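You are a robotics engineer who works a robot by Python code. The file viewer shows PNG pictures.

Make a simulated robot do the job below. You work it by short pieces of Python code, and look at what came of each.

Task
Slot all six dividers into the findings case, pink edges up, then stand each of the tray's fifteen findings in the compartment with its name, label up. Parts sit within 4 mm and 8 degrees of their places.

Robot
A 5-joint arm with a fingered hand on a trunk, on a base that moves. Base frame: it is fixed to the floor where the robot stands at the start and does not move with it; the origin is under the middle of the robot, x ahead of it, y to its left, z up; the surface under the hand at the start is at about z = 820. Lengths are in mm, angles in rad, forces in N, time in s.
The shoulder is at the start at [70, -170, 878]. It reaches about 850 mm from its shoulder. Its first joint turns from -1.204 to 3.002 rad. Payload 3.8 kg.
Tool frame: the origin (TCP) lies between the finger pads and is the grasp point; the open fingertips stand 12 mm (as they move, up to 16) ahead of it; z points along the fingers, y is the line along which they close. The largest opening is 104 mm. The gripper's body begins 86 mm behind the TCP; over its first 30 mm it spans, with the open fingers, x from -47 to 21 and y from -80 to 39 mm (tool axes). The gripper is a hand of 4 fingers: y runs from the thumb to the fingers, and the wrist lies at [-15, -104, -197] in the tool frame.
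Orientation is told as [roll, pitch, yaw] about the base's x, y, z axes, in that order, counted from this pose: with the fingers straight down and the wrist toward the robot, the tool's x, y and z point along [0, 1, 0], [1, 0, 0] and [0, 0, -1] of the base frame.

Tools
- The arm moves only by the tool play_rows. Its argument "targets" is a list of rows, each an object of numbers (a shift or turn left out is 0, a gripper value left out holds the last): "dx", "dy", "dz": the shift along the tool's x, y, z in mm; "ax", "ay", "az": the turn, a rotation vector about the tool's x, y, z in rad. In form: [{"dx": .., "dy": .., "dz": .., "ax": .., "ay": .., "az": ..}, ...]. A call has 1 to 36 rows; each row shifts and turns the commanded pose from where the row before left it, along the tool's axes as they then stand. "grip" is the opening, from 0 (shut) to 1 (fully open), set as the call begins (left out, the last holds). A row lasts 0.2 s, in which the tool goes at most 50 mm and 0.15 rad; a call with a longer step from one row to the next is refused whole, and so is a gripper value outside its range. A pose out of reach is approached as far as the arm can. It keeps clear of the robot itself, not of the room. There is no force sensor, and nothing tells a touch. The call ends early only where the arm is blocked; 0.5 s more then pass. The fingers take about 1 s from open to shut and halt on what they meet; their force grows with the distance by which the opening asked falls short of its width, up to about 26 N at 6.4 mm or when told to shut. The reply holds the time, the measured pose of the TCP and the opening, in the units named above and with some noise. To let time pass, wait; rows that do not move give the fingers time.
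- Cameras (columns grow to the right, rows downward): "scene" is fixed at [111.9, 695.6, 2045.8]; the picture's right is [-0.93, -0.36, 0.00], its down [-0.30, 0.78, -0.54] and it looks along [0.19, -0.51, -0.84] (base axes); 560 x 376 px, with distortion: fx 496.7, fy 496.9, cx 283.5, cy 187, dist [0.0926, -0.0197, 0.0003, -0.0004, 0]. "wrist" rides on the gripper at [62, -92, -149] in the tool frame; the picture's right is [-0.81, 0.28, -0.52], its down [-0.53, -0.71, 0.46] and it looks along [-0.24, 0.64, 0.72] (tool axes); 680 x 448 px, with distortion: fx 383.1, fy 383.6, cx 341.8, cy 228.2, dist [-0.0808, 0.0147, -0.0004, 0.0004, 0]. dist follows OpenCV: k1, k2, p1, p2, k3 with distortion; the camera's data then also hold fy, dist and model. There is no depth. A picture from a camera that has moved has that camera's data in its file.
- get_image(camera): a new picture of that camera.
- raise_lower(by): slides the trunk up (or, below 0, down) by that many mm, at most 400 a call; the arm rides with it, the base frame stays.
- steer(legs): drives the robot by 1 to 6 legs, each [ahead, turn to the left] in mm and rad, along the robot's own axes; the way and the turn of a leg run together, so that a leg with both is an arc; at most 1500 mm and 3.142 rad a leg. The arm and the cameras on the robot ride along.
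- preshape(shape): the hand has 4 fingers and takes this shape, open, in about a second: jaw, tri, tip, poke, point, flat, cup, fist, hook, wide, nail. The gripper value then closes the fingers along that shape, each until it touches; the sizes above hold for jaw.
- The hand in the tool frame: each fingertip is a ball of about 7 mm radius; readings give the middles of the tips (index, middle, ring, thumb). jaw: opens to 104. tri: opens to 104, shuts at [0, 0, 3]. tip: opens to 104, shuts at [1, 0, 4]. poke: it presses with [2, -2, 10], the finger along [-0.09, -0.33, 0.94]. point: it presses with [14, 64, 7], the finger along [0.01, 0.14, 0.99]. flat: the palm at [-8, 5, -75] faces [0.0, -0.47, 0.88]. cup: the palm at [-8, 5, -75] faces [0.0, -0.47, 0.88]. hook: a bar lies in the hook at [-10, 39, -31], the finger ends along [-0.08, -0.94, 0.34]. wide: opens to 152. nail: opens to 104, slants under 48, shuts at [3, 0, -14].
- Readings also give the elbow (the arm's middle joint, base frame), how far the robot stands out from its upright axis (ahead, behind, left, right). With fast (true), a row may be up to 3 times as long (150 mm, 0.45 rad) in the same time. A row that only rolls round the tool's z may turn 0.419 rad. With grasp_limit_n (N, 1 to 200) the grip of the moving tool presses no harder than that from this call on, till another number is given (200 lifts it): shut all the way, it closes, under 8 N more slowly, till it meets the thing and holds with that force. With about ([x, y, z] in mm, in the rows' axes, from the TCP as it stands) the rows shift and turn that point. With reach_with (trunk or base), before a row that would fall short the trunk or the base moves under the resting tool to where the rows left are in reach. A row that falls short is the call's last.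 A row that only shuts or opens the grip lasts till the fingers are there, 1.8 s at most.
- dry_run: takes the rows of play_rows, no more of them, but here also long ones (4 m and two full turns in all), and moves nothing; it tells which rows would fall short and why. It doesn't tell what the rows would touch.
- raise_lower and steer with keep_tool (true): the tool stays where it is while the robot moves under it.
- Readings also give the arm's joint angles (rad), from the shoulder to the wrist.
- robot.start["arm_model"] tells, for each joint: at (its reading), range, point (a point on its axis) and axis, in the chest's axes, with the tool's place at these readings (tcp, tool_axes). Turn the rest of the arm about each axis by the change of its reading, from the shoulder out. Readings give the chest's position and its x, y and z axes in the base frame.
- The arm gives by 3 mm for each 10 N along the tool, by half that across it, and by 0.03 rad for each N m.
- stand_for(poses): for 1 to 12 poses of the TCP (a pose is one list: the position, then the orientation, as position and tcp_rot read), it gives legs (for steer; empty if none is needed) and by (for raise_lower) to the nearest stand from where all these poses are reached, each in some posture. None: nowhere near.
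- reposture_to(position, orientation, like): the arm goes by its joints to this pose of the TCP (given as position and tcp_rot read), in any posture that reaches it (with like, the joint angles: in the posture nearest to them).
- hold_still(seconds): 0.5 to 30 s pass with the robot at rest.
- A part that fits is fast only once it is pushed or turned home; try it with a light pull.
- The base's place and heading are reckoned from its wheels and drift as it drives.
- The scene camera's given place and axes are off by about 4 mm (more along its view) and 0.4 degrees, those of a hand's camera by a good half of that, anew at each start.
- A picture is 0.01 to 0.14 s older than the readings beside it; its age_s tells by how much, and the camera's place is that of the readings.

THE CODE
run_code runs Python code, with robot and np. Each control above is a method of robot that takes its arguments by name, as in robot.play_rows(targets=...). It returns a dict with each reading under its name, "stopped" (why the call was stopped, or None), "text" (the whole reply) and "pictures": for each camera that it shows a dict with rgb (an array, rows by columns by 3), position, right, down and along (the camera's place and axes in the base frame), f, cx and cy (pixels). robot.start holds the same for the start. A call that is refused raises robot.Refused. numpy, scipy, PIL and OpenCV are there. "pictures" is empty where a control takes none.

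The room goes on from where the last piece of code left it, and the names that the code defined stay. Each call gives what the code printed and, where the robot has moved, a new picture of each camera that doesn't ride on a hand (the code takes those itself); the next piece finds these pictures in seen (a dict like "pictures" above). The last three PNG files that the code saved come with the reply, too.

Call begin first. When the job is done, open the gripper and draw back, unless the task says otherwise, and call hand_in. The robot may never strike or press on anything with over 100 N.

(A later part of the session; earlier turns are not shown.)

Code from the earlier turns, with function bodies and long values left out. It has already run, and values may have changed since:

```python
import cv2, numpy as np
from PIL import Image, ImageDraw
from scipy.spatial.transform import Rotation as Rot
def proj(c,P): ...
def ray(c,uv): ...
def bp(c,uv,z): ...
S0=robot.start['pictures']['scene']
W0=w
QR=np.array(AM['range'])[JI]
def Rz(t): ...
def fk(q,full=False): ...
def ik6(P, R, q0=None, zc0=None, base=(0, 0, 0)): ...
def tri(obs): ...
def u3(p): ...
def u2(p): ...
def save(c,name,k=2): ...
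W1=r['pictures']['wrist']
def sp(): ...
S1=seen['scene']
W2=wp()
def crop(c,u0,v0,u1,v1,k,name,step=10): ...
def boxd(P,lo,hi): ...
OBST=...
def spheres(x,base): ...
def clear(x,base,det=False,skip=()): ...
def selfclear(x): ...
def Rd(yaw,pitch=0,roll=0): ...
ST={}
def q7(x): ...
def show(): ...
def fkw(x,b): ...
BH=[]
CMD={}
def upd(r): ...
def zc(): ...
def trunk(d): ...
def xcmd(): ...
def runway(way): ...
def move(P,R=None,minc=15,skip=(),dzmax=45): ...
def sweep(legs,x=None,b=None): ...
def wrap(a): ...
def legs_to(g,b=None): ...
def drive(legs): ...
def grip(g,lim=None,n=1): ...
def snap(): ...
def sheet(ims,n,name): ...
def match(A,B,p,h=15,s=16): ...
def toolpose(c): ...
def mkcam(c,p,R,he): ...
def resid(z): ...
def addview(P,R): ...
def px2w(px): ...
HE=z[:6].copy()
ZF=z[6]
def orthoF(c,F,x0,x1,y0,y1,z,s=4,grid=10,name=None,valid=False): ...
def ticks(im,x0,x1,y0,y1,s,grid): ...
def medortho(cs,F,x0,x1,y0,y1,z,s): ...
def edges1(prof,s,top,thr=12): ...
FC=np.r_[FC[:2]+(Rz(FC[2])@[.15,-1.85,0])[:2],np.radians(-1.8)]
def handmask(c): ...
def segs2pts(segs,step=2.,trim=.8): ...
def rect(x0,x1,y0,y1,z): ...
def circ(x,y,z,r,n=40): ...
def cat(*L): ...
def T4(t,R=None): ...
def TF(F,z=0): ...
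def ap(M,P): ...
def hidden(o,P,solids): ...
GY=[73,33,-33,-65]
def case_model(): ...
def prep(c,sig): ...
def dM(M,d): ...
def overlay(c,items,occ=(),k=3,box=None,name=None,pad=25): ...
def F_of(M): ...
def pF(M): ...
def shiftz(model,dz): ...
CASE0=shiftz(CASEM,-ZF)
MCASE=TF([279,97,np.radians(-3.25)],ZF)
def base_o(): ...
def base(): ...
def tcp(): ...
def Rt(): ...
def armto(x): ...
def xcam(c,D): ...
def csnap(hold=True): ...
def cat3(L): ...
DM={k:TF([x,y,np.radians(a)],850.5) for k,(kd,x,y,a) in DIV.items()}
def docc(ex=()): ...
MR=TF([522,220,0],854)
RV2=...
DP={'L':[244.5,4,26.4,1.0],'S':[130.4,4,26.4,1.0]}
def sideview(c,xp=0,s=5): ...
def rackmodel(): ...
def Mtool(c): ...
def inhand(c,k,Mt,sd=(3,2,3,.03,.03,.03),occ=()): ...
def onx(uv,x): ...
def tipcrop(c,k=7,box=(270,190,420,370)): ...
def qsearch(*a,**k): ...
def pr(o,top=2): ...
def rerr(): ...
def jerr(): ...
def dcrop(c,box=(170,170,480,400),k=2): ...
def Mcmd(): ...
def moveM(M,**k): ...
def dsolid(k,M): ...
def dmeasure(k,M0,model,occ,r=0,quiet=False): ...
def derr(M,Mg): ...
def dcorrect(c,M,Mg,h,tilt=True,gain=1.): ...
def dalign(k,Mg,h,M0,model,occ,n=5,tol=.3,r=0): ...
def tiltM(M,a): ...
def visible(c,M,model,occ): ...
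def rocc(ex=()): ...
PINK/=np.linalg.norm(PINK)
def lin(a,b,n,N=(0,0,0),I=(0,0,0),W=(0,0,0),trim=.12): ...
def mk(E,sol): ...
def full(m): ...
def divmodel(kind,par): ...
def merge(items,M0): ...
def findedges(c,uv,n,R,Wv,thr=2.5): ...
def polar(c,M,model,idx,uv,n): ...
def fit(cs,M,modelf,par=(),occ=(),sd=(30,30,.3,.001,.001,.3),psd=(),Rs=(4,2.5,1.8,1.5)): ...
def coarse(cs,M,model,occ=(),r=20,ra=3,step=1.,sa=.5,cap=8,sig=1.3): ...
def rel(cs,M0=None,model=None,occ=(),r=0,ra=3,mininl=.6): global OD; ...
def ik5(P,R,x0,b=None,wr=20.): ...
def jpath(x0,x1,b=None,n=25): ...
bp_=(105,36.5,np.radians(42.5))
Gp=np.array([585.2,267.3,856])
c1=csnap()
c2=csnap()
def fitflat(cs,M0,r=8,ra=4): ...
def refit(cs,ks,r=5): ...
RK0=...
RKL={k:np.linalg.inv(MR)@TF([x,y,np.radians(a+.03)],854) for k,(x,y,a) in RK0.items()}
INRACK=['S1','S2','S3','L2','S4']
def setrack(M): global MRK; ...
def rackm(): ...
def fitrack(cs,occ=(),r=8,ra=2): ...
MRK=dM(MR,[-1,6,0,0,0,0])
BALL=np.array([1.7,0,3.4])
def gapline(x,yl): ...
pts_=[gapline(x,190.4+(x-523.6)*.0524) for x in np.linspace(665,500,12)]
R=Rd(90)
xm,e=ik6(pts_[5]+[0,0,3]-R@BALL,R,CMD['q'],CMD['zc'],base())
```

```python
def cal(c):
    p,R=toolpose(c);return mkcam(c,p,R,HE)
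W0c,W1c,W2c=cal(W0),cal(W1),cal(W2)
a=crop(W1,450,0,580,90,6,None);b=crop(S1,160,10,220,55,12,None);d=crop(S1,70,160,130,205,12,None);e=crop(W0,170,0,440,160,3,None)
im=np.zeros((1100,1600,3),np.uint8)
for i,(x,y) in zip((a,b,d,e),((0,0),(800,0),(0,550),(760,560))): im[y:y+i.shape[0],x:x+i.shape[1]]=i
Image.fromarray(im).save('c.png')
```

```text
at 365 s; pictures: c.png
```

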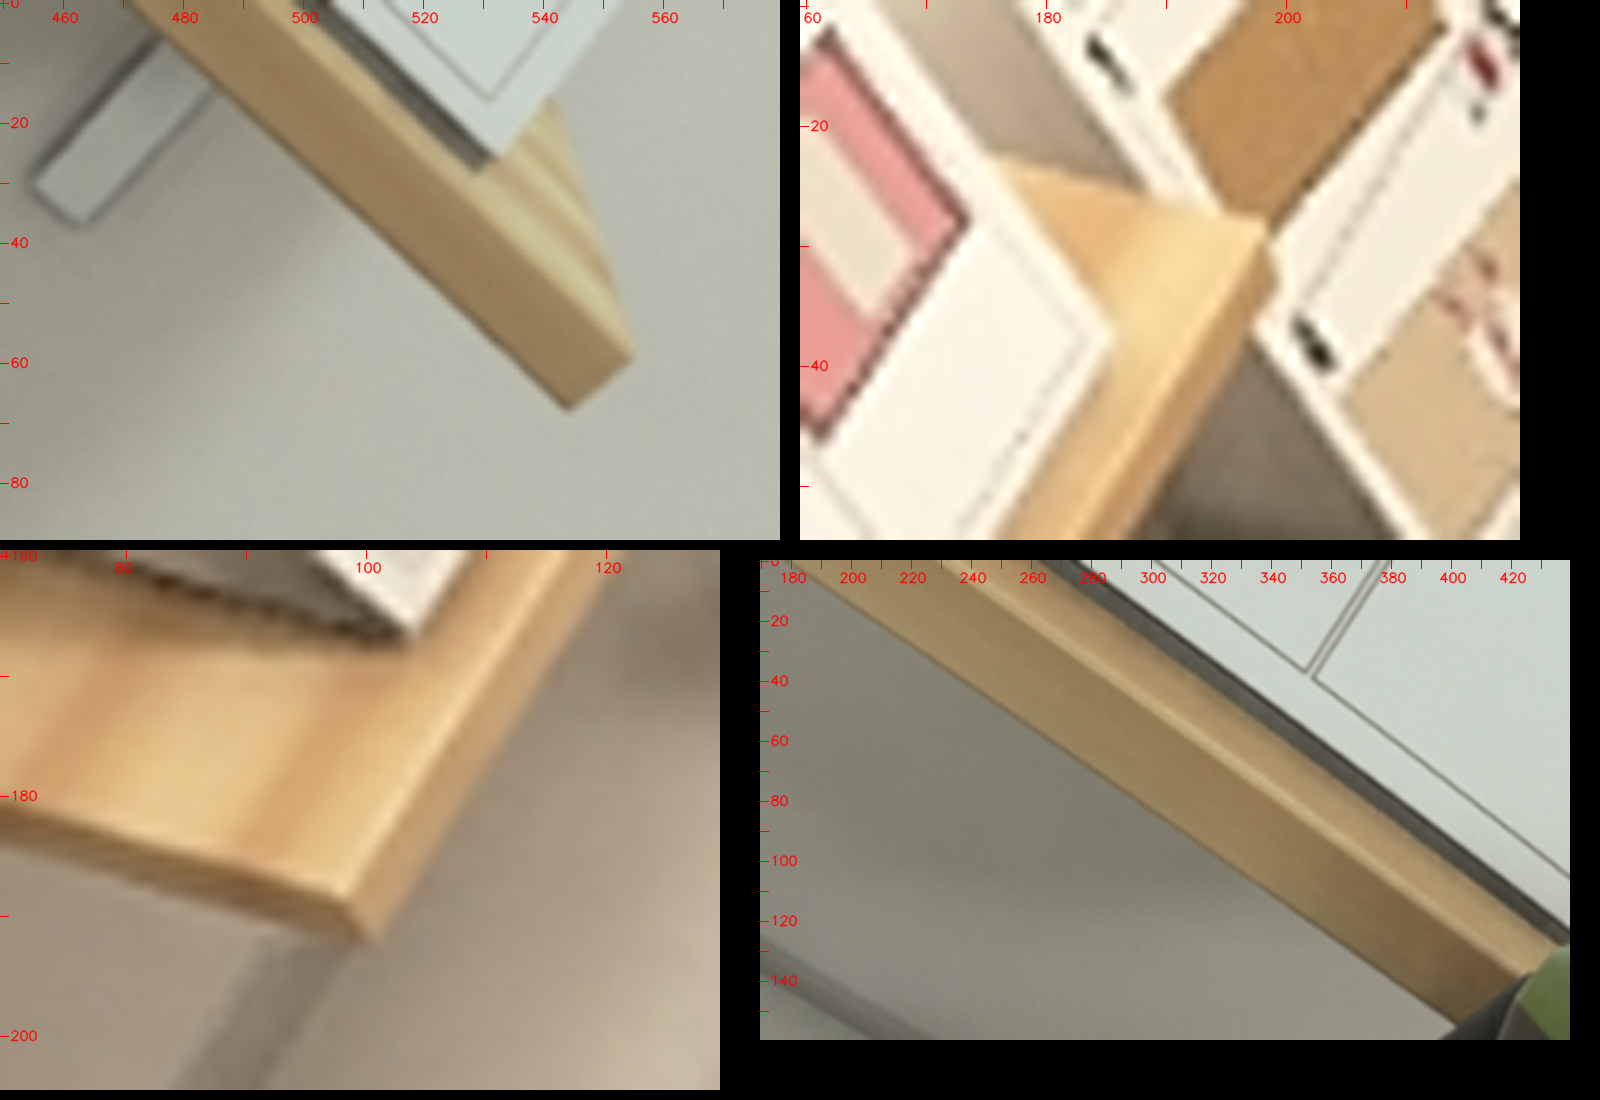

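```python
Ms,s=coarse([S1],MCASE,CASE0);Ms,_,inf=fit([S1],Ms,CASE0);print(pF(Ms),inf['inl'])
v0=MCASE[:3,3]-S1['position'];v1=Ms[:3,3]-S1['position'];rv=np.cross(v1,v0)/np.linalg.norm(v0)/np.linalg.norm(v1)
Rs_=Rot.from_rotvec(rv).as_matrix();SD=T4(S1['position']-Rs_@S1['position'],Rs_)
def scam(c): return xcam(c,SD)
Sc=scam(S1)
print('bottom right',tri([(W1c,(544.3,68)),(Sc,(199.3,33.3))]))
print('top right',tri([(W1c,(555,59)),(Sc,(198.3,28))]))
print('left',bp(Sc,[(100.7,192)],1150),bp(Sc,[(98.3,188.5)],1170))
d1=ray(W0c,[(182,0),(400,154)]);n1=np.cross(*d1)
for uv in [(100.7,192),(199.3,33.3)]:
    d=ray(Sc,uv)[0];t=n1@(W0c['position']-Sc['position'])/(n1@d);print('shelf',Sc['position']+t*d)
S=scam(sp());im=cv2.resize(S['rgb'],None,fx=3,fy=3,interpolation=cv2.INTER_CUBIC)
for L in spheres(xcmd(),base()):
    uv=proj(S,L[:3])[0];cv2.circle(im,tuple(((uv+.5)*3).astype(int)),int(3*L[3]*497/((L[:3]-S['position'])@S['along'])),(255,0,0),1)
b=base()
for zz in (300,820):
    q=proj(S,[Rz(b[2])@[x,y,zz]+[b[0],b[1],0] for x,y in [(-272,-90),(-272,90),(-90,90),(-90,-90)]]);cv2.polylines(im,[((q+.5)*3).astype(np.int32)],True,(0,0,255),1)
Image.fromarray(im).save('c.png')
```

```text
[286.78 105.5  827.65  -3.58] 0.74
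bottom right (array([ 683.132, -213.871, 1164.718]), [[0.9, 0.1], [-0.2, 0.4]])
top right (array([ 683.823, -214.313, 1180.652]), [[1.1, 0.1], [-0.2, 0.5]])
left [[ 667.792  295.152 1150.   ]] [[ 664.525  298.378 1170.   ]]
shelf [ 657.757  302.38  1166.17 ]
shelf [ 686.899 -220.934 1159.356]
at 365 s; pictures: c.png
```

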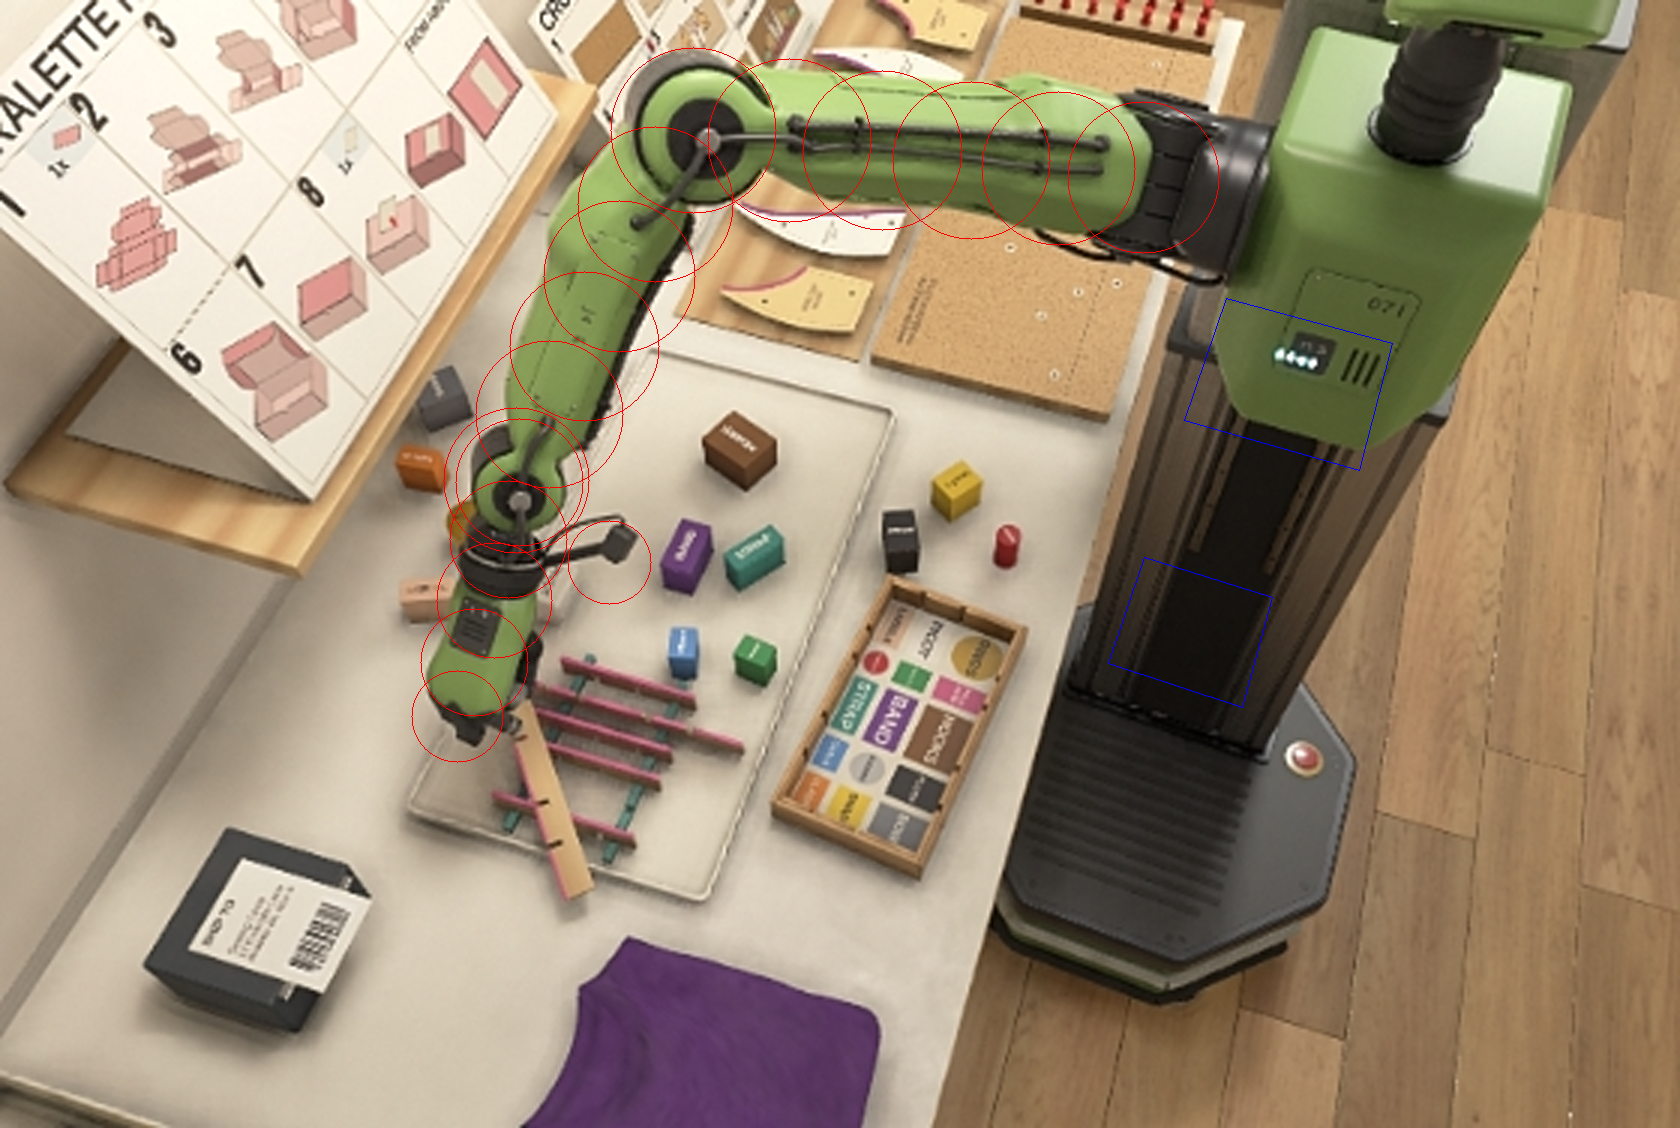

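```python
E_=bp(S,[u3((1243,22)),u3((1095,540)),u3((1030,780)),u3((935,1120))],820);print(E_.round());print(np.polyfit(E_[:,1],E_[:,0],1))
Bi=np.linalg.inv(TF(base()))
for z in (260,290,320): print('col bottom',z,ap(Bi,bp(S,[u3((1066,690)),u3((1268,756))],z))[:,:2].round().tolist(),'base',ap(Bi,bp(S,[u3(p) for p in [(1005,868),(1055,920),(1188,962),(1328,900),(1355,770)]],z))[:,:2].round().tolist())
for z in (800,860,920): print('col top',z,ap(Bi,bp(S,[u3((1168,348)),u3((1440,425))],z))[:,:2].round().tolist())
for z in (860,920,980): print('start',z,bp(scam(S0),[u3((1325,828)),u3((1445,880)),u3((1458,835)),u3((1363,568))],z)[:,:2].round().tolist())
```

```text
[[ 211. -994.  820.]
 [ 170. -167.  820.]
 [ 155.  105.  820.]
 [ 142.  408.  820.]]
[ -0.05  161.053]
col bottom 260 [[-53.0, -133.0], [-56.0, 141.0]] base [[218.0, -132.0], [259.0, -55.0], [250.0, 109.0], [110.0, 250.0], [-77.0, 249.0]]
col bottom 290 [[-36.0, -132.0], [-39.0, 137.0]] base [[230.0, -131.0], [271.0, -55.0], [262.0, 106.0], [125.0, 245.0], [-60.0, 244.0]]
col bottom 320 [[-19.0, -131.0], [-22.0, 134.0]] base [[243.0, -130.0], [283.0, -55.0], [274.0, 103.0], [139.0, 239.0], [-43.0, 238.0]]
col top 800 [[-198.0, -132.0], [-195.0, 160.0]]
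col top 860 [[-143.0, -129.0], [-140.0, 149.0]]
col top 920 [[-87.0, -126.0], [-85.0, 138.0]]
start 860 [[-91.0, 77.0], [-190.0, 87.0], [-195.0, 43.0], [-75.0, -197.0]]
start 920 [[-81.0, 108.0], [-175.0, 118.0], [-179.0, 76.0], [-66.0, -152.0]]
start 980 [[-71.0, 139.0], [-160.0, 148.0], [-164.0, 109.0], [-56.0, -107.0]]
at 365 s; pictures: none, as the robot has not moved
```

```python
OBST.update({'shelf':((654,130,1154),(900,308,1186)),'shelf2':((662,-50,1154),(900,130,1186)),'shelf3':((672,-225,1154),(900,-50,1186)),'poster':((675,-200,1186),(900,290,1700))})
COL=[(-180,-136),(-180,136),(-60,136),(-60,-136)]
def colclear(b):
    return min(min((161-0.05*w_[1])-w_[0] for w_ in [Rz(b[2])[:2,:2]@p+b[:2] for p in COL]),835-b[1]-335,np.hypot(b[0]-150,b[1]-800)-370)
def sweep(legs,x=None,b=None):
    b=np.array(base() if b is None else b);x=xcmd() if x is None else x;c=1e9;col=1e9
    for d,t in legs:
        n=int(max(abs(d)/20,abs(t)/.04))+1
        for i in range(n):
            b=b+[d/n*np.cos(b[2]+t/n/2),d/n*np.sin(b[2]+t/n/2),t/n]; c=min(c,clear(x,b));col=min(col,colclear(b))
    return c,col,b
def baseok(b,xmax=40): return b[0]<=xmax and b[1]<460 and b[1]>-600 and b[0]>-600 and colclear(np.array(b))>28
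def selfclear(x):
    L=spheres(x,(0,0,0))[3:];z=x[5]
    return min((boxd(L[:,:3],lo,hi)-L[:,3]).min() for lo,hi in [((-110,-110,z-220),(120,110,z+60)),((-90,-90,z),(130,90,z+330)),((-180,-136,0),(-60,136,max(z+200,1200)))])
print(colclear(np.array(base())))
def gl(x,yl=190.4): return gapline(x,yl+(x-523.6)*.0524)+[0,0,3]
def ball5(p,R,x0):
    x=x0
    for i in range(3):
        Rr=fkw(x,base())[1];x,e,er=ik5(p-Rr@BALL,R,x,wr=5)
    return x,er
def pushseg(pa,pb,R,step=6,hop=22):
    xm,e=ik6((pa+pb)/2-R@BALL,R,CMD['q'],CMD['zc'],base());assert e<.5
    n=int(np.ceil(np.linalg.norm(pb-pa)/step));X=[ball5(pa+(pb-pa)*t,R,xm) for t in np.linspace(0,1,n+1)]
    print('orient',X[0][1].round(1),X[-1][1].round(1),'clear',round(min(clear(x,base()) for x,_ in X)))
    P0,R0=fkw(X[0][0],base())
    if CMD['P'][2]<P0[2]+hop-1: trunk(P0[2]+hop-CMD['P'][2])
    move(P0+[0,0,hop],R0,minc=8,dzmax=15);e0=rerr();trunk(-hop);print('down',(rerr()-e0).round(2))
    for x,_ in X[1:]: armto(x)
R=Rd(88)
pushseg(gl(652),gl(595),R);c=csnap();save(c,'w.png')
```

```text
6.572036055664142
orient [ 4.1 -2.   2.6] [-4.1  0.8 -2.6] clear 13
Traceback (most recent call last):
  File "code55", line 33, in <module>
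    pushseg(gl(652),gl(595),R);c=csnap();save(c,'w.png')
    ~~~~~~~^^^^^^^^^^^^^^^^^^^
  File "code55", line 30, in pushseg
    move(P0+[0,0,hop],R0,minc=8,dzmax=15);e0=rerr();trunk(-hop);print('down',(rerr()-e0).round(2))
    ~~~~^^^^^^^^^^^^^^^^^^^^^^^^^^^^^^^^^
  File "code14", line 59, in move
    if c<minc: raise RuntimeError('clearance %.0f'%c)
               ^^^^^^^^^^^^^^^^^^^^^^^^^^^^^^^^^^^^^^
RuntimeError: clearance -7
at 365 s; pictures: none, as the robot has not moved
```

```python
for yaw in (80,70,60,50):
    R=Rd(yaw);xm,e=ik6(gl(625)-R@BALL,R,CMD['q'],CMD['zc'],base());x,er=ball5(gl(652),R,xm);xl=x.copy();xl[5]+=35
    print(yaw,round(e,1),xm.round(2),er.round(1),round(clear(x,base())),round(clear(xl,base())))
```

```text
80 0.0 [  -0.97    1.9     1.32    0.15    2.04 1220.4 ] [ 3.1 -2.5  2.3] 17 -2
70 0.0 [  -1.03    1.94    1.36   -0.01    2.23 1236.54] [ 1.9 -2.4  1.8] 24 8
60 0.0 [  -1.14    2.02    1.38   -0.15    2.47 1256.23] [0.9 1.6 1.3] 25 7
50 97.7 [  -1.15    2.12    1.36   -0.26    2.76 1292.82] [ 0.5 10.   0.9] 10 4
at 365 s; pictures: none, as the robot has not moved
```

```python
move((570,230,885),Rd(75));R=Rd(72)
pushseg(gl(650),gl(595),R,hop=18);c=csnap();save(c,'w.png')
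```

```text
orient [ 2.1 -2.5  1.9] [-1.6  2.7 -1.7] clear 24
down [-0.13 -0.2   0.06]
at 377 s; pictures: scene, w.png
```

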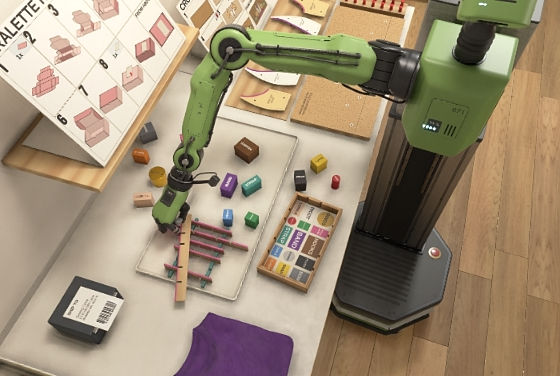

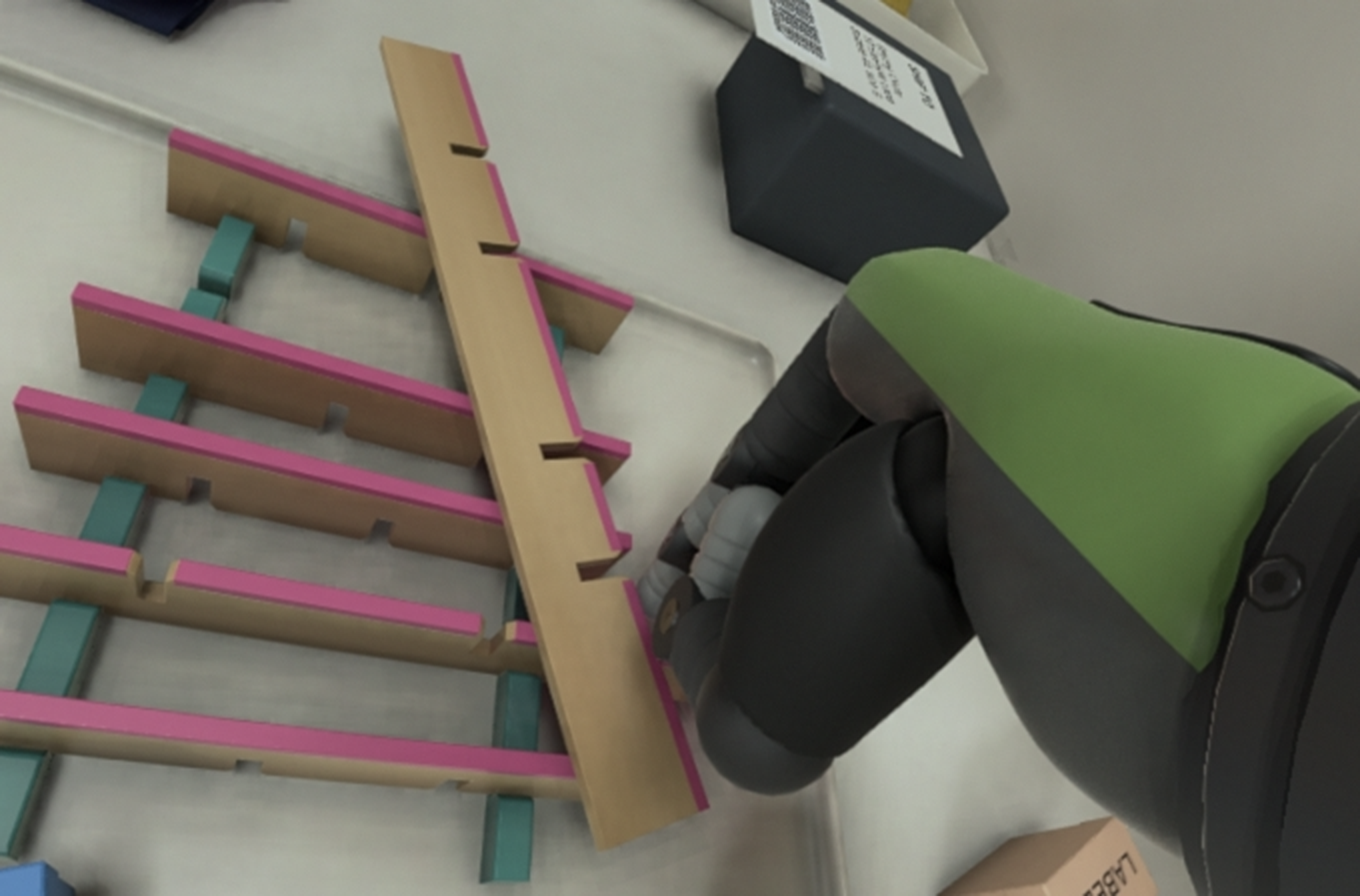

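```python
def flatM(x,y,a):
    ex=np.array([np.cos(a),np.sin(a),0]);ez=np.array([-np.sin(a),np.cos(a),0]);return T4([x,y,856],np.c_[ex,np.cross(ez,ex),ez])
q=bp(c,[u2((455,55)),u2((700,808))],858);d=q[1]-q[0];m=q.mean(0);print(q,np.linalg.norm(d))
DM['L1']=fitflat([c],flatM(m[0],m[1],np.arctan2(d[1],d[0])),r=3,ra=1)
setrack(TF(F_of(fitrack([c],[dsolid('L1',DM['L1'])],r=3,ra=1)),854))
R=Rd(80);pushseg(gl(599),gl(552),R,hop=18);c=csnap();save(c,'w.png')
DM['L1']=fitflat([c],flatM(548,268,np.radians(-90)),r=14,ra=6)
```

```text
[[508.839 373.811 858.   ]
 [605.148 151.381 858.   ]] 242.38518590763562
flat [557.12 263.01 855.33 -66.41] 0.80 0.91 201
rack [521.31 225.79 853.8    0.11] 0.79 0.6 746
orient [ 1.4 -1.8  1.2] [-0.9  1.7 -0.8] clear 44
down [ 0.06 -0.01 -0.23]
flat [542.52 255.52 855.97 -91.66] 0.58 0.69 190
at 386 s; pictures: scene, w.png
```

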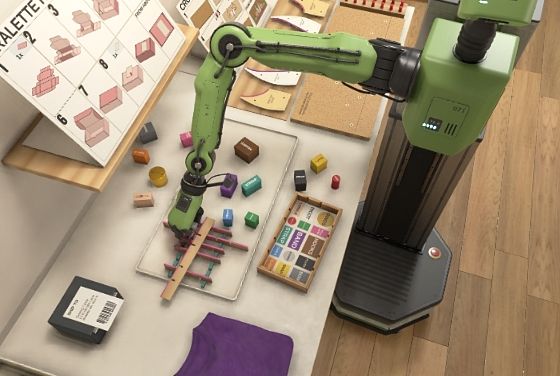

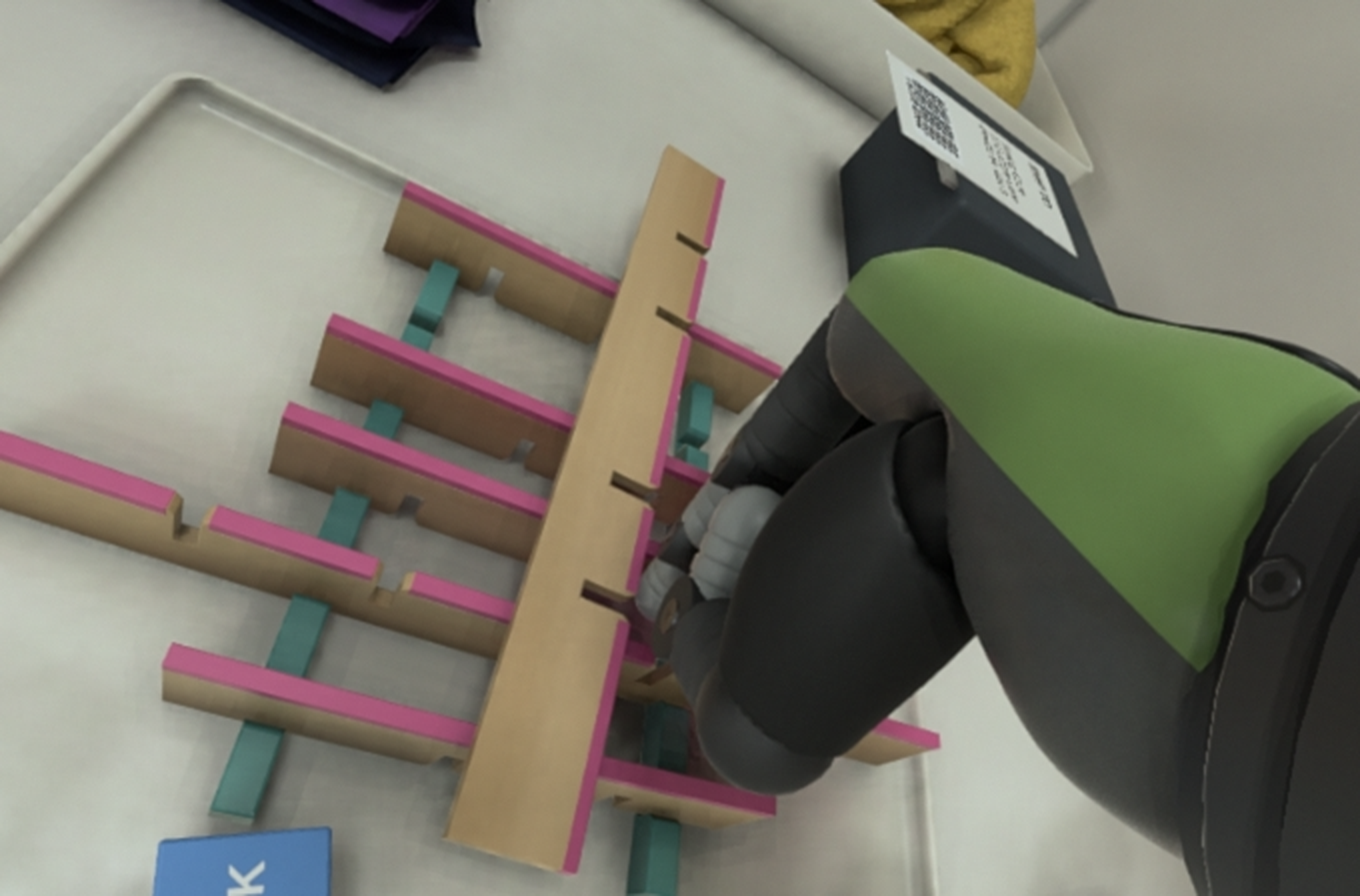

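```python
q=bp(c,[u2((719,181)),u2((565,868))],858);d=q[1]-q[0];m=q.mean(0);print(q,np.linalg.norm(d))
DM['L1']=fitflat([c],flatM(m[0],m[1],np.arctan2(d[1],d[0])),r=3,ra=1)
f=F_of(DM['L1'])
pa=np.array([f[0]+12,f[1]+3,857]);pb=np.array([f[0]+7-24,f[1]+2,857]);print(pa,pb)
pushseg(pa,pb,Rd(88),hop=18);c=csnap();save(c,'w.png')
DM['L1']=fitflat([c],flatM(f[0]-24,f[1],f[2]),r=6,ra=8)
```

```text
[[545.611 373.574 858.   ]
 [538.87  133.868 858.   ]] 239.80083663213813
flat [542.51 255.52 855.98 -91.66] 0.64 0.68 190
[554.513 258.52  857.   ] [525.513 257.52  857.   ]
orient [ 0.7 -0.6  0.5] [-0.5  0.5 -0.4] clear 62
down [ 0.   -0.    0.11]
flat [515.37 255.01 856.22 -83.59] 0.68 0.68 122
at 400 s; pictures: scene, w.png
```

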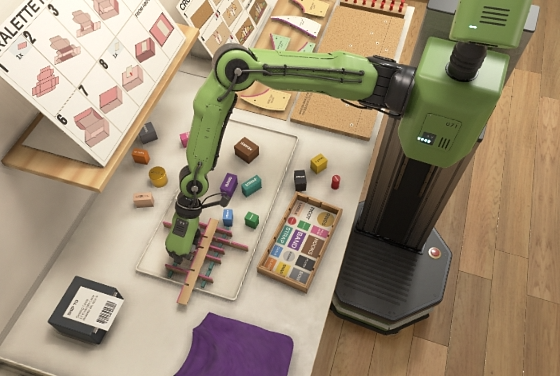

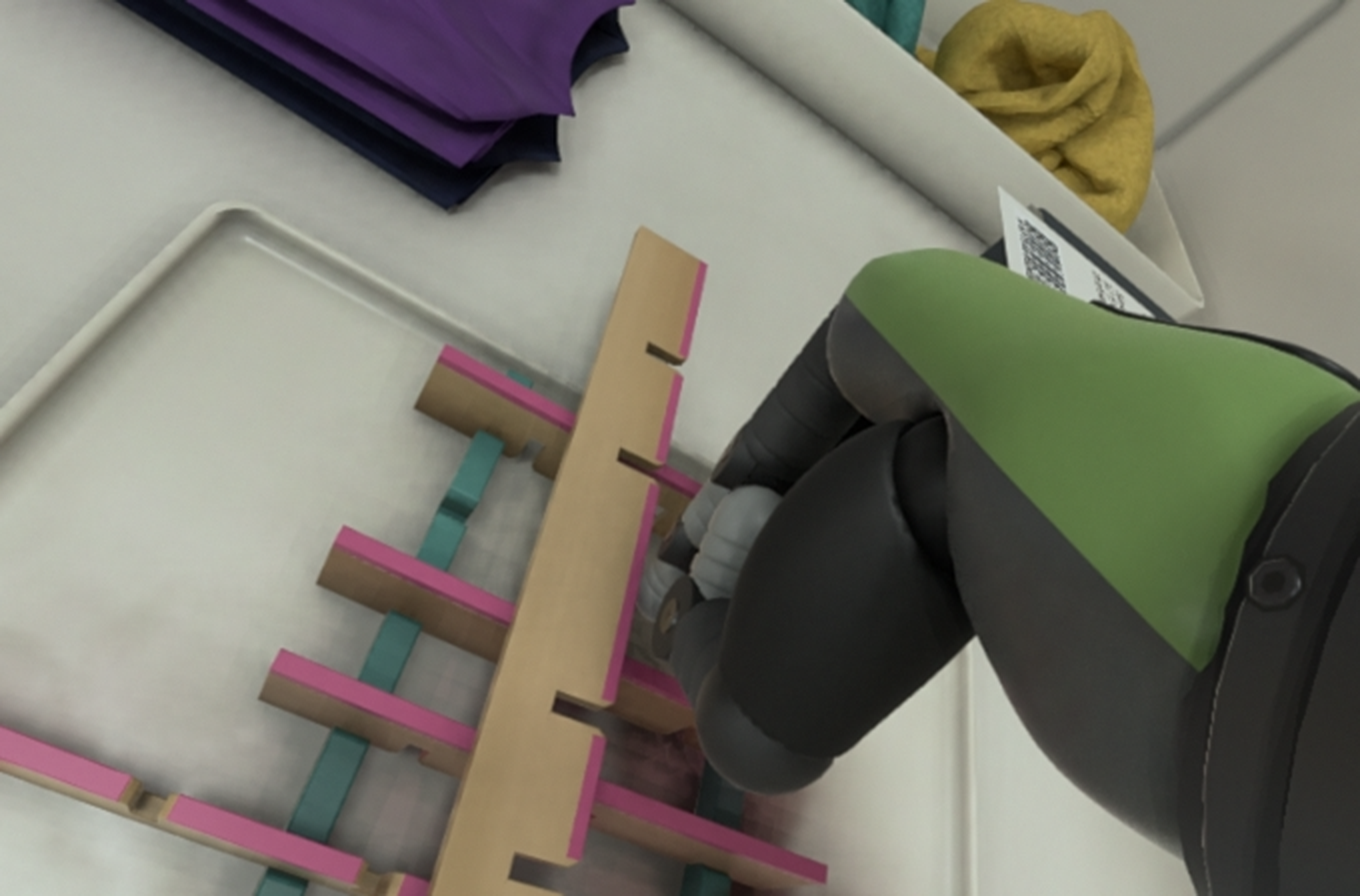

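```python
f=F_of(DM['L1'])
pushseg(np.array([f[0]+13,f[1]-3,857]),np.array([f[0]+10-18,f[1]-4,857]),Rd(88),hop=18);ca=csnap()
trunk(40);move((540,300,900),Rd(85));cb=csnap()
DM['L1']=fitflat([cb],flatM(f[0]-18,f[1],f[2]),r=6,ra=8)
crop(ca,150,150,400,448,4,'c1.png');crop(cb,0,150,400,448,3,'c2.png');
```

```text
orient [ 0.3 -0.3  0.2] [-0.2  0.3 -0.2] clear 79
down [-0.12 -0.11  0.  ]
flat [496.89 253.86 855.98 -87.54] 0.72 0.66 125
at 411 s; pictures: scene, c1.png, c2.png
```

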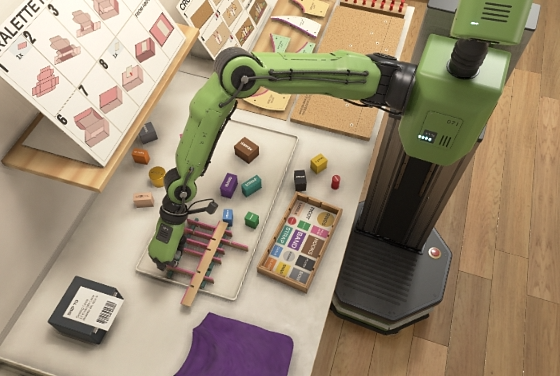

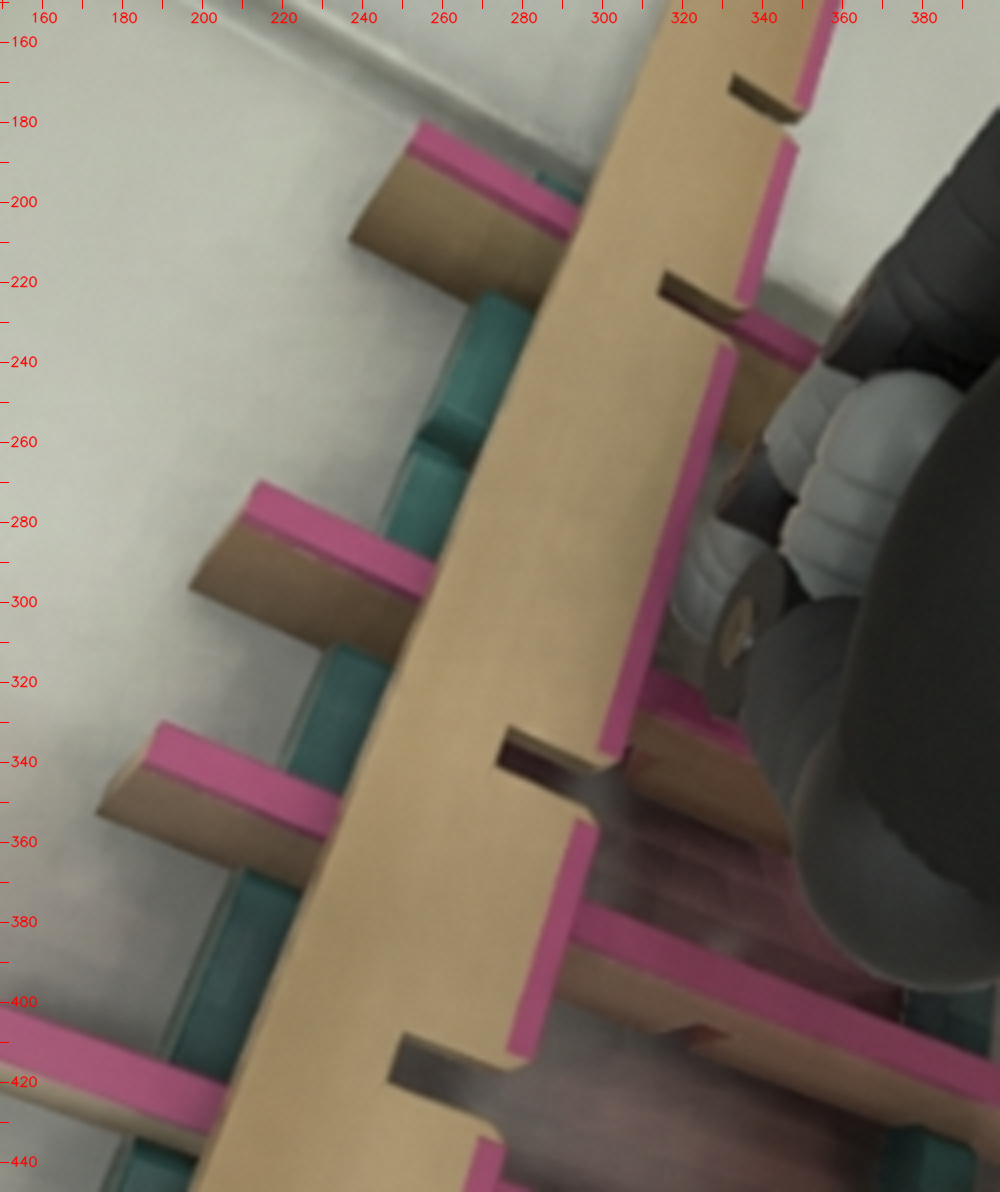

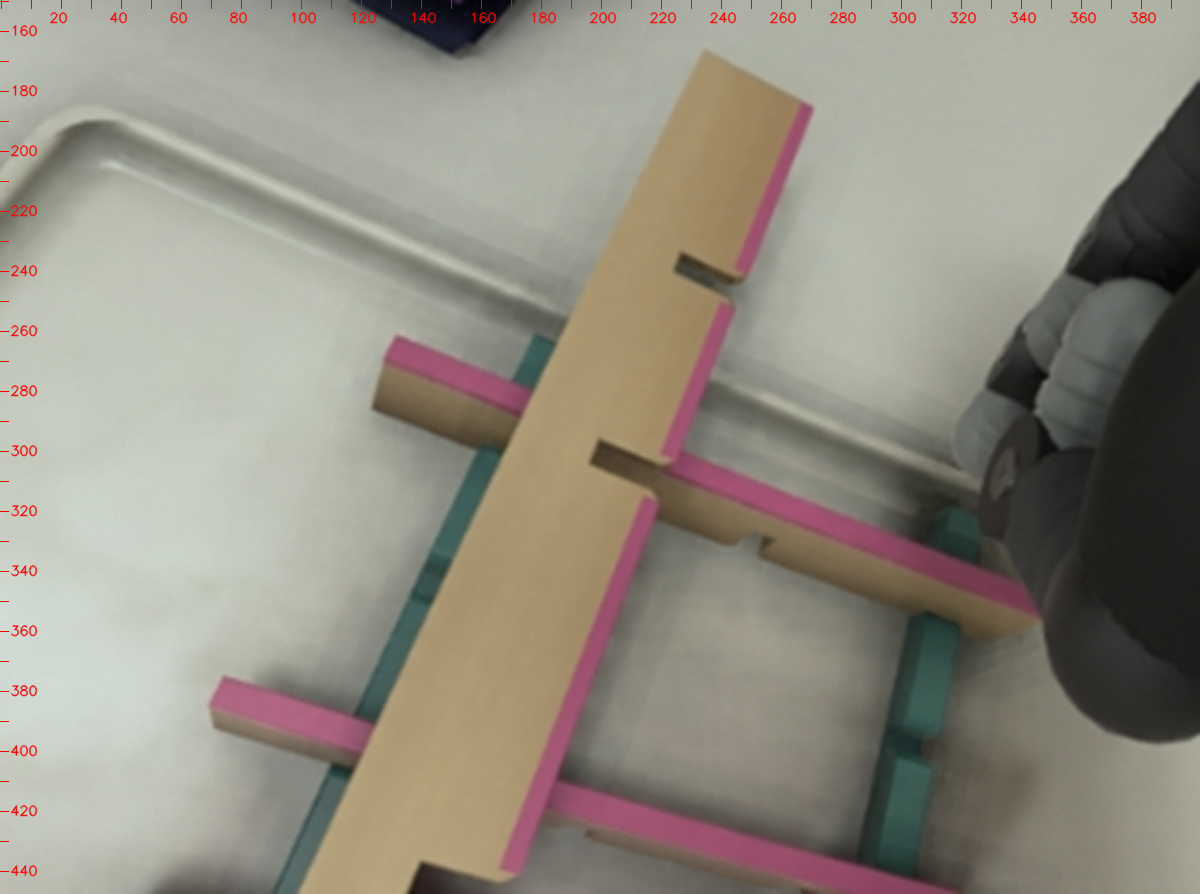

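```python
for cc in (ca,cb):
    M,par,inf=fit([cc],DM['L1'],lambda p:divmodel('L',p),[244.5,4,26.4,2.3,3.9],sd=(3,3,.5,.01,.01,.03),psd=(.3,.1,1,1,1),Rs=(3,2,1.5));print(pF(M),par,inf['inl'],inf['med'])
for k in ('L1','S2','S3','L2'):
    M0=MR@RKL[k]
    M,par,inf=fit(RV2,M0,lambda p:divmodel(k[0],p),DP[k[0]][:3]+[2.3,3.9],occ=[dsolid(j,MR@RKL[j]) for j in RKL if j!=k],sd=(1,1,1,.02,.004,.01),psd=(1,.3,1,1,1),Rs=(2.5,2,1.5));print(k,pF(M)-pF(M0),par,inf['inl'],inf['med'])
print('rail top',tri([(cb,(296,401.5)),(RV2[0],(0,0))])[0] if 0 else '')
for z in (830,833,836): print(z,bp(cb,[(298,402),(310,403.5),(141,349),(152,352)],z).round(1).tolist(),bp(ca,[(254,261),(267,267)],z).round(1).tolist(),bp(RV2[1],[(187,424),(193,414)],z).round(1).tolist())
```

```text
[497.75 253.69 856.01 -87.33] [244.499   4.001  27.094   1.511   3.9  ] 0.69 0.04
[496.46 253.79 855.98 -87.53] [244.487   4.     27.103   0.367   3.763] 0.75 0.05
L1 [-0.02  0.   -0.19 -0.04] [244.523   4.092  26.026   2.827   3.9  ] 0.86 0.14
S2 [ 0.08  0.03 -0.02  0.01] [130.521   3.99   26.37    0.834   3.9  ] 0.97 0.1
S3 [ 0.03 -0.01 -0.16  0.03] [130.586   4.128  26.377   0.461   3.9  ] 0.94 0.11
L2 [ 0.05 -0.08 -0.28  0.01] [244.982   4.332  26.322   2.075   3.938] 0.86 0.14
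rail top 
830 [[563.3, 265.6, 830.0], [571.1, 267.2, 830.0], [471.6, 261.1, 830.0], [477.1, 261.8, 830.0]] [[469.4, 263.5, 830.0], [477.1, 264.2, 830.0]] [[521.5, 106.7, 830.0], [521.8, 112.7, 830.0]]
833 [[562.0, 264.8, 833.0], [569.7, 266.4, 833.0], [471.6, 260.5, 833.0], [477.0, 261.1, 833.0]] [[469.0, 261.7, 833.0], [476.6, 262.5, 833.0]] [[521.0, 106.3, 833.0], [521.4, 112.2, 833.0]]
836 [[560.8, 264.1, 836.0], [568.3, 265.7, 836.0], [471.6, 259.8, 836.0], [476.9, 260.4, 836.0]] [[468.6, 260.0, 836.0], [476.0, 260.7, 836.0]] [[520.6, 105.8, 836.0], [520.9, 111.7, 836.0]]
at 411 s; pictures: none, as the robot has not moved
```

```python
f=F_of(DM['L1']);Ff=[f[0],f[1],f[2]+np.pi/2]
ims=[orthoF(cc,Ff,-35,10,-60,130,858,s=8,grid=5) for cc in (ca,cb)];sheet(ims,1,'c.png')
for cc in (ca,cb):
    im=orthoF(cc,Ff,-35,10,0,20,858,s=10,grid=0);print(np.array(edges1(im.mean(1),10,10,6)))
```

```text
[  2.25  -0.73 -24.74 -31.54 -32.86]
[  6.04   2.05  -0.83 -24.05 -27.66]
at 411 s; pictures: c.png
```

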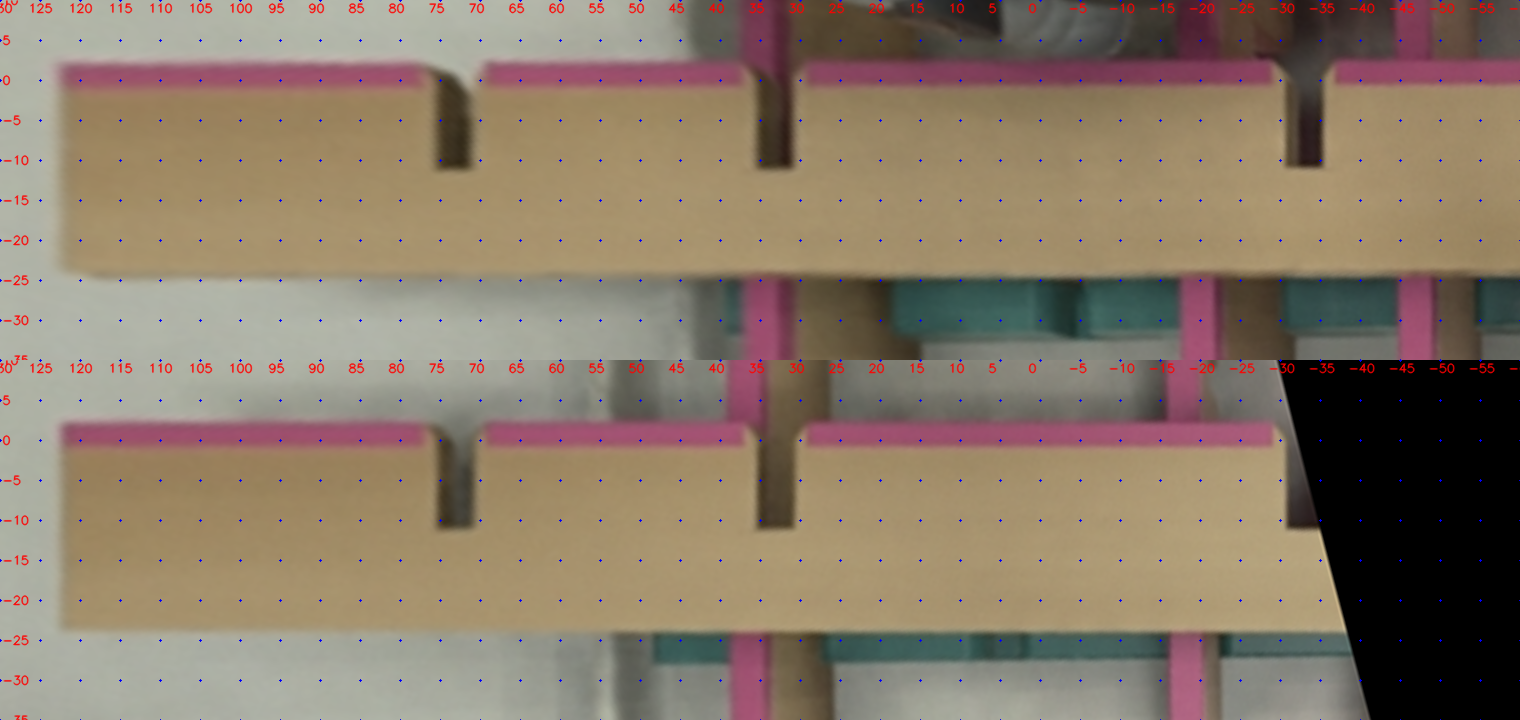

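```python
DP={'L':[244.5,4,26.,3.,3.9],'S':[130.5,4,26.,3.,3.9]}
_dm=divmodel
def divmodel(kind,par):
    m=_dm(kind,par);L,t=par[0]/2,par[1]/2;E=[(m[0],m[1],m[3],m[4],m[5])]
    for s in(1,-1):
        if kind=='L':
            br=[L]+[g+q for g in GY for q in(4.5,-4.5)]+[-L]
            for i,n in zip(range(0,10,2),(20,14,26,10,24)): E.append(lin((br[i],s*t,0),(br[i+1],s*t,0),n,(0,-s*.05,1),(0,0,-1),PINK))
    return mk(E,m[2])
def derr(M,Mg):
    E=np.linalg.inv(Mg)@M;rv=np.degrees(Rot.from_matrix(E[:3,:3]).as_rotvec());bc=ap(E,[0,0,-26.])[0]+[0,0,26.]
    return bc,rv
DM['L1']=fitflat([cb],dM(DM['L1'],[2.1,0,0,0,0,0]),r=2,ra=1)
for k in ('L1','S2','S3','L2'):
    M0=MR@RKL[k]
    M,par,inf=fit(RV2,M0,lambda p:divmodel(k[0],p),DP[k[0]],occ=[dsolid(j,MR@RKL[j]) for j in RKL if j!=k],sd=(1,1,1,.02,.004,.01),psd=(1,.3,.1,.1,1),Rs=(2,1.5));print(k,pF(M)-pF(M0),par,inf['inl'],inf['med'])
def tuck(z=1000,rel_=(320,-330),yaw=35):
    b=base();P=Rz(b[2])@[rel_[0],rel_[1],z]+[b[0],b[1],0]
    if CMD['P'][2]<930 and CMD['P'][0]<600: trunk(930-CMD['P'][2])
    move(P,Rd(np.degrees(b[2])+yaw))
upd(robot.preshape(shape='tri'));grip(.2)
move((470,260,930),Rd(100));tuck();show()
def drive(legs,mincol=20):
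    c,col,e=sweep(legs)
    if c<30 or col<min(mincol,colclear(np.array(base()))-.5): raise RuntimeError('drive clearance %.0f %.0f'%(c,col))
    BH.clear(); r=upd(robot.steer(legs=[[float(a),float(t)] for a,t in legs]))
    CMD['P'],CMD['R']=fkw(xcmd(),base())
    if r.get('stopped'): raise RuntimeError('drive stopped')
def turnto(h): 
    t=wrap(np.radians(h)-base()[2])
    if abs(t)>.008: drive([[0,t]])
drive([[0,-np.radians(60)],[-180,0]]);show()
```

```text
flat [499.   253.64 856.35 -87.56] 0.89 0.91 184
L1 [-0.02  0.04 -0.18 -0.04] [244.548   4.004  26.005   2.987   3.901] 0.85 0.14
S2 [0.15 0.35 0.25 0.06] [130.648   3.222  26.04    2.863   3.9  ] 0.93 0.15
S3 [ 0.14  0.34 -0.31  0.07] [130.875   3.592  26.026   2.943   3.9  ] 0.82 0.2
L2 [ 0.05  0.06 -0.24  0.01] [245.041   4.046  26.04    2.94    3.931] 0.83 0.16
tcp [367.936  61.392 999.9  ] rpy [  0.    0.1 125.9] open 23.3 base [  34.3 -255.5   89.5] q [  -0.995    1.634    2.058   -0.136    1.129 1436.   ] t 427.2
tcp [ 312.476 -481.679 1000.9  ] rpy [-0.2  0.1 64.2] open 23.3 base [-125.7 -339.5   27.9] q [  -0.995    1.639    2.058   -0.136    1.134 1436.3  ] t 431.9
at 432 s; pictures: scene
```

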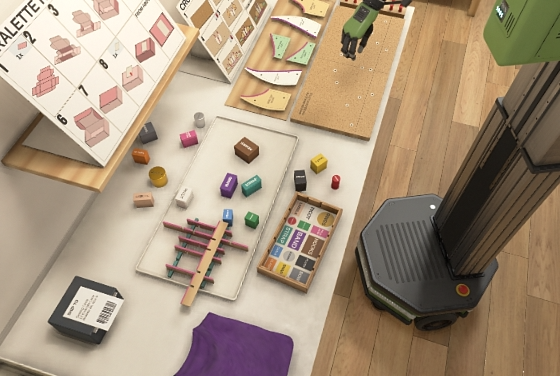

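```python
def goto(x,y,h,back=None):
    for it in range(2):
        b=base();d=np.array([x,y])-b[:2];L=np.linalg.norm(d)
        if L<8: break
        opts=[l for l in legs_to((x,y,np.radians(h))) if (back is None or (l[1][0]<0)==back)]
        opts=[l for l in opts if sweep(l)[0]>=30 and sweep(l)[1]>=min(20,colclear(np.array(b))-.5)]
        if not opts: raise RuntimeError('no route')
        l=opts[0];hh=np.degrees(b[2]+l[0][1]);turnto(hh);turnto(hh) if L>150 else None
        b=base();s=(np.array([x,y])-b[:2])@[np.cos(b[2]),np.sin(b[2])];drive([[s,0]]);break
    turnto(h);turnto(h)
goto(-130,385,2.5,back=False);show()
c=csnap();save(c,'w.png')
c=rel([c],r=35,ra=4)[0];show()
```

```text
tcp [207.338  91.165 999.4  ] rpy [ 0.   0.1 38.5] open 23.3 base [-124.7  406.2    2.3] q [  -0.995    1.637    2.059   -0.138    1.133 1437.2  ] t 443.8
rel [-1.67  4.64 -0.08 -0.31] score 0.93 684 0.98 0.15
tcp [209.467  86.242 999.4  ] rpy [ 0.   0.1 38.5] open 23.3 base [-124.5  399.4    2.6] q [  -0.995    1.637    2.059   -0.138    1.133 1437.2  ] t 444.3
at 444 s; pictures: scene, w.png
```

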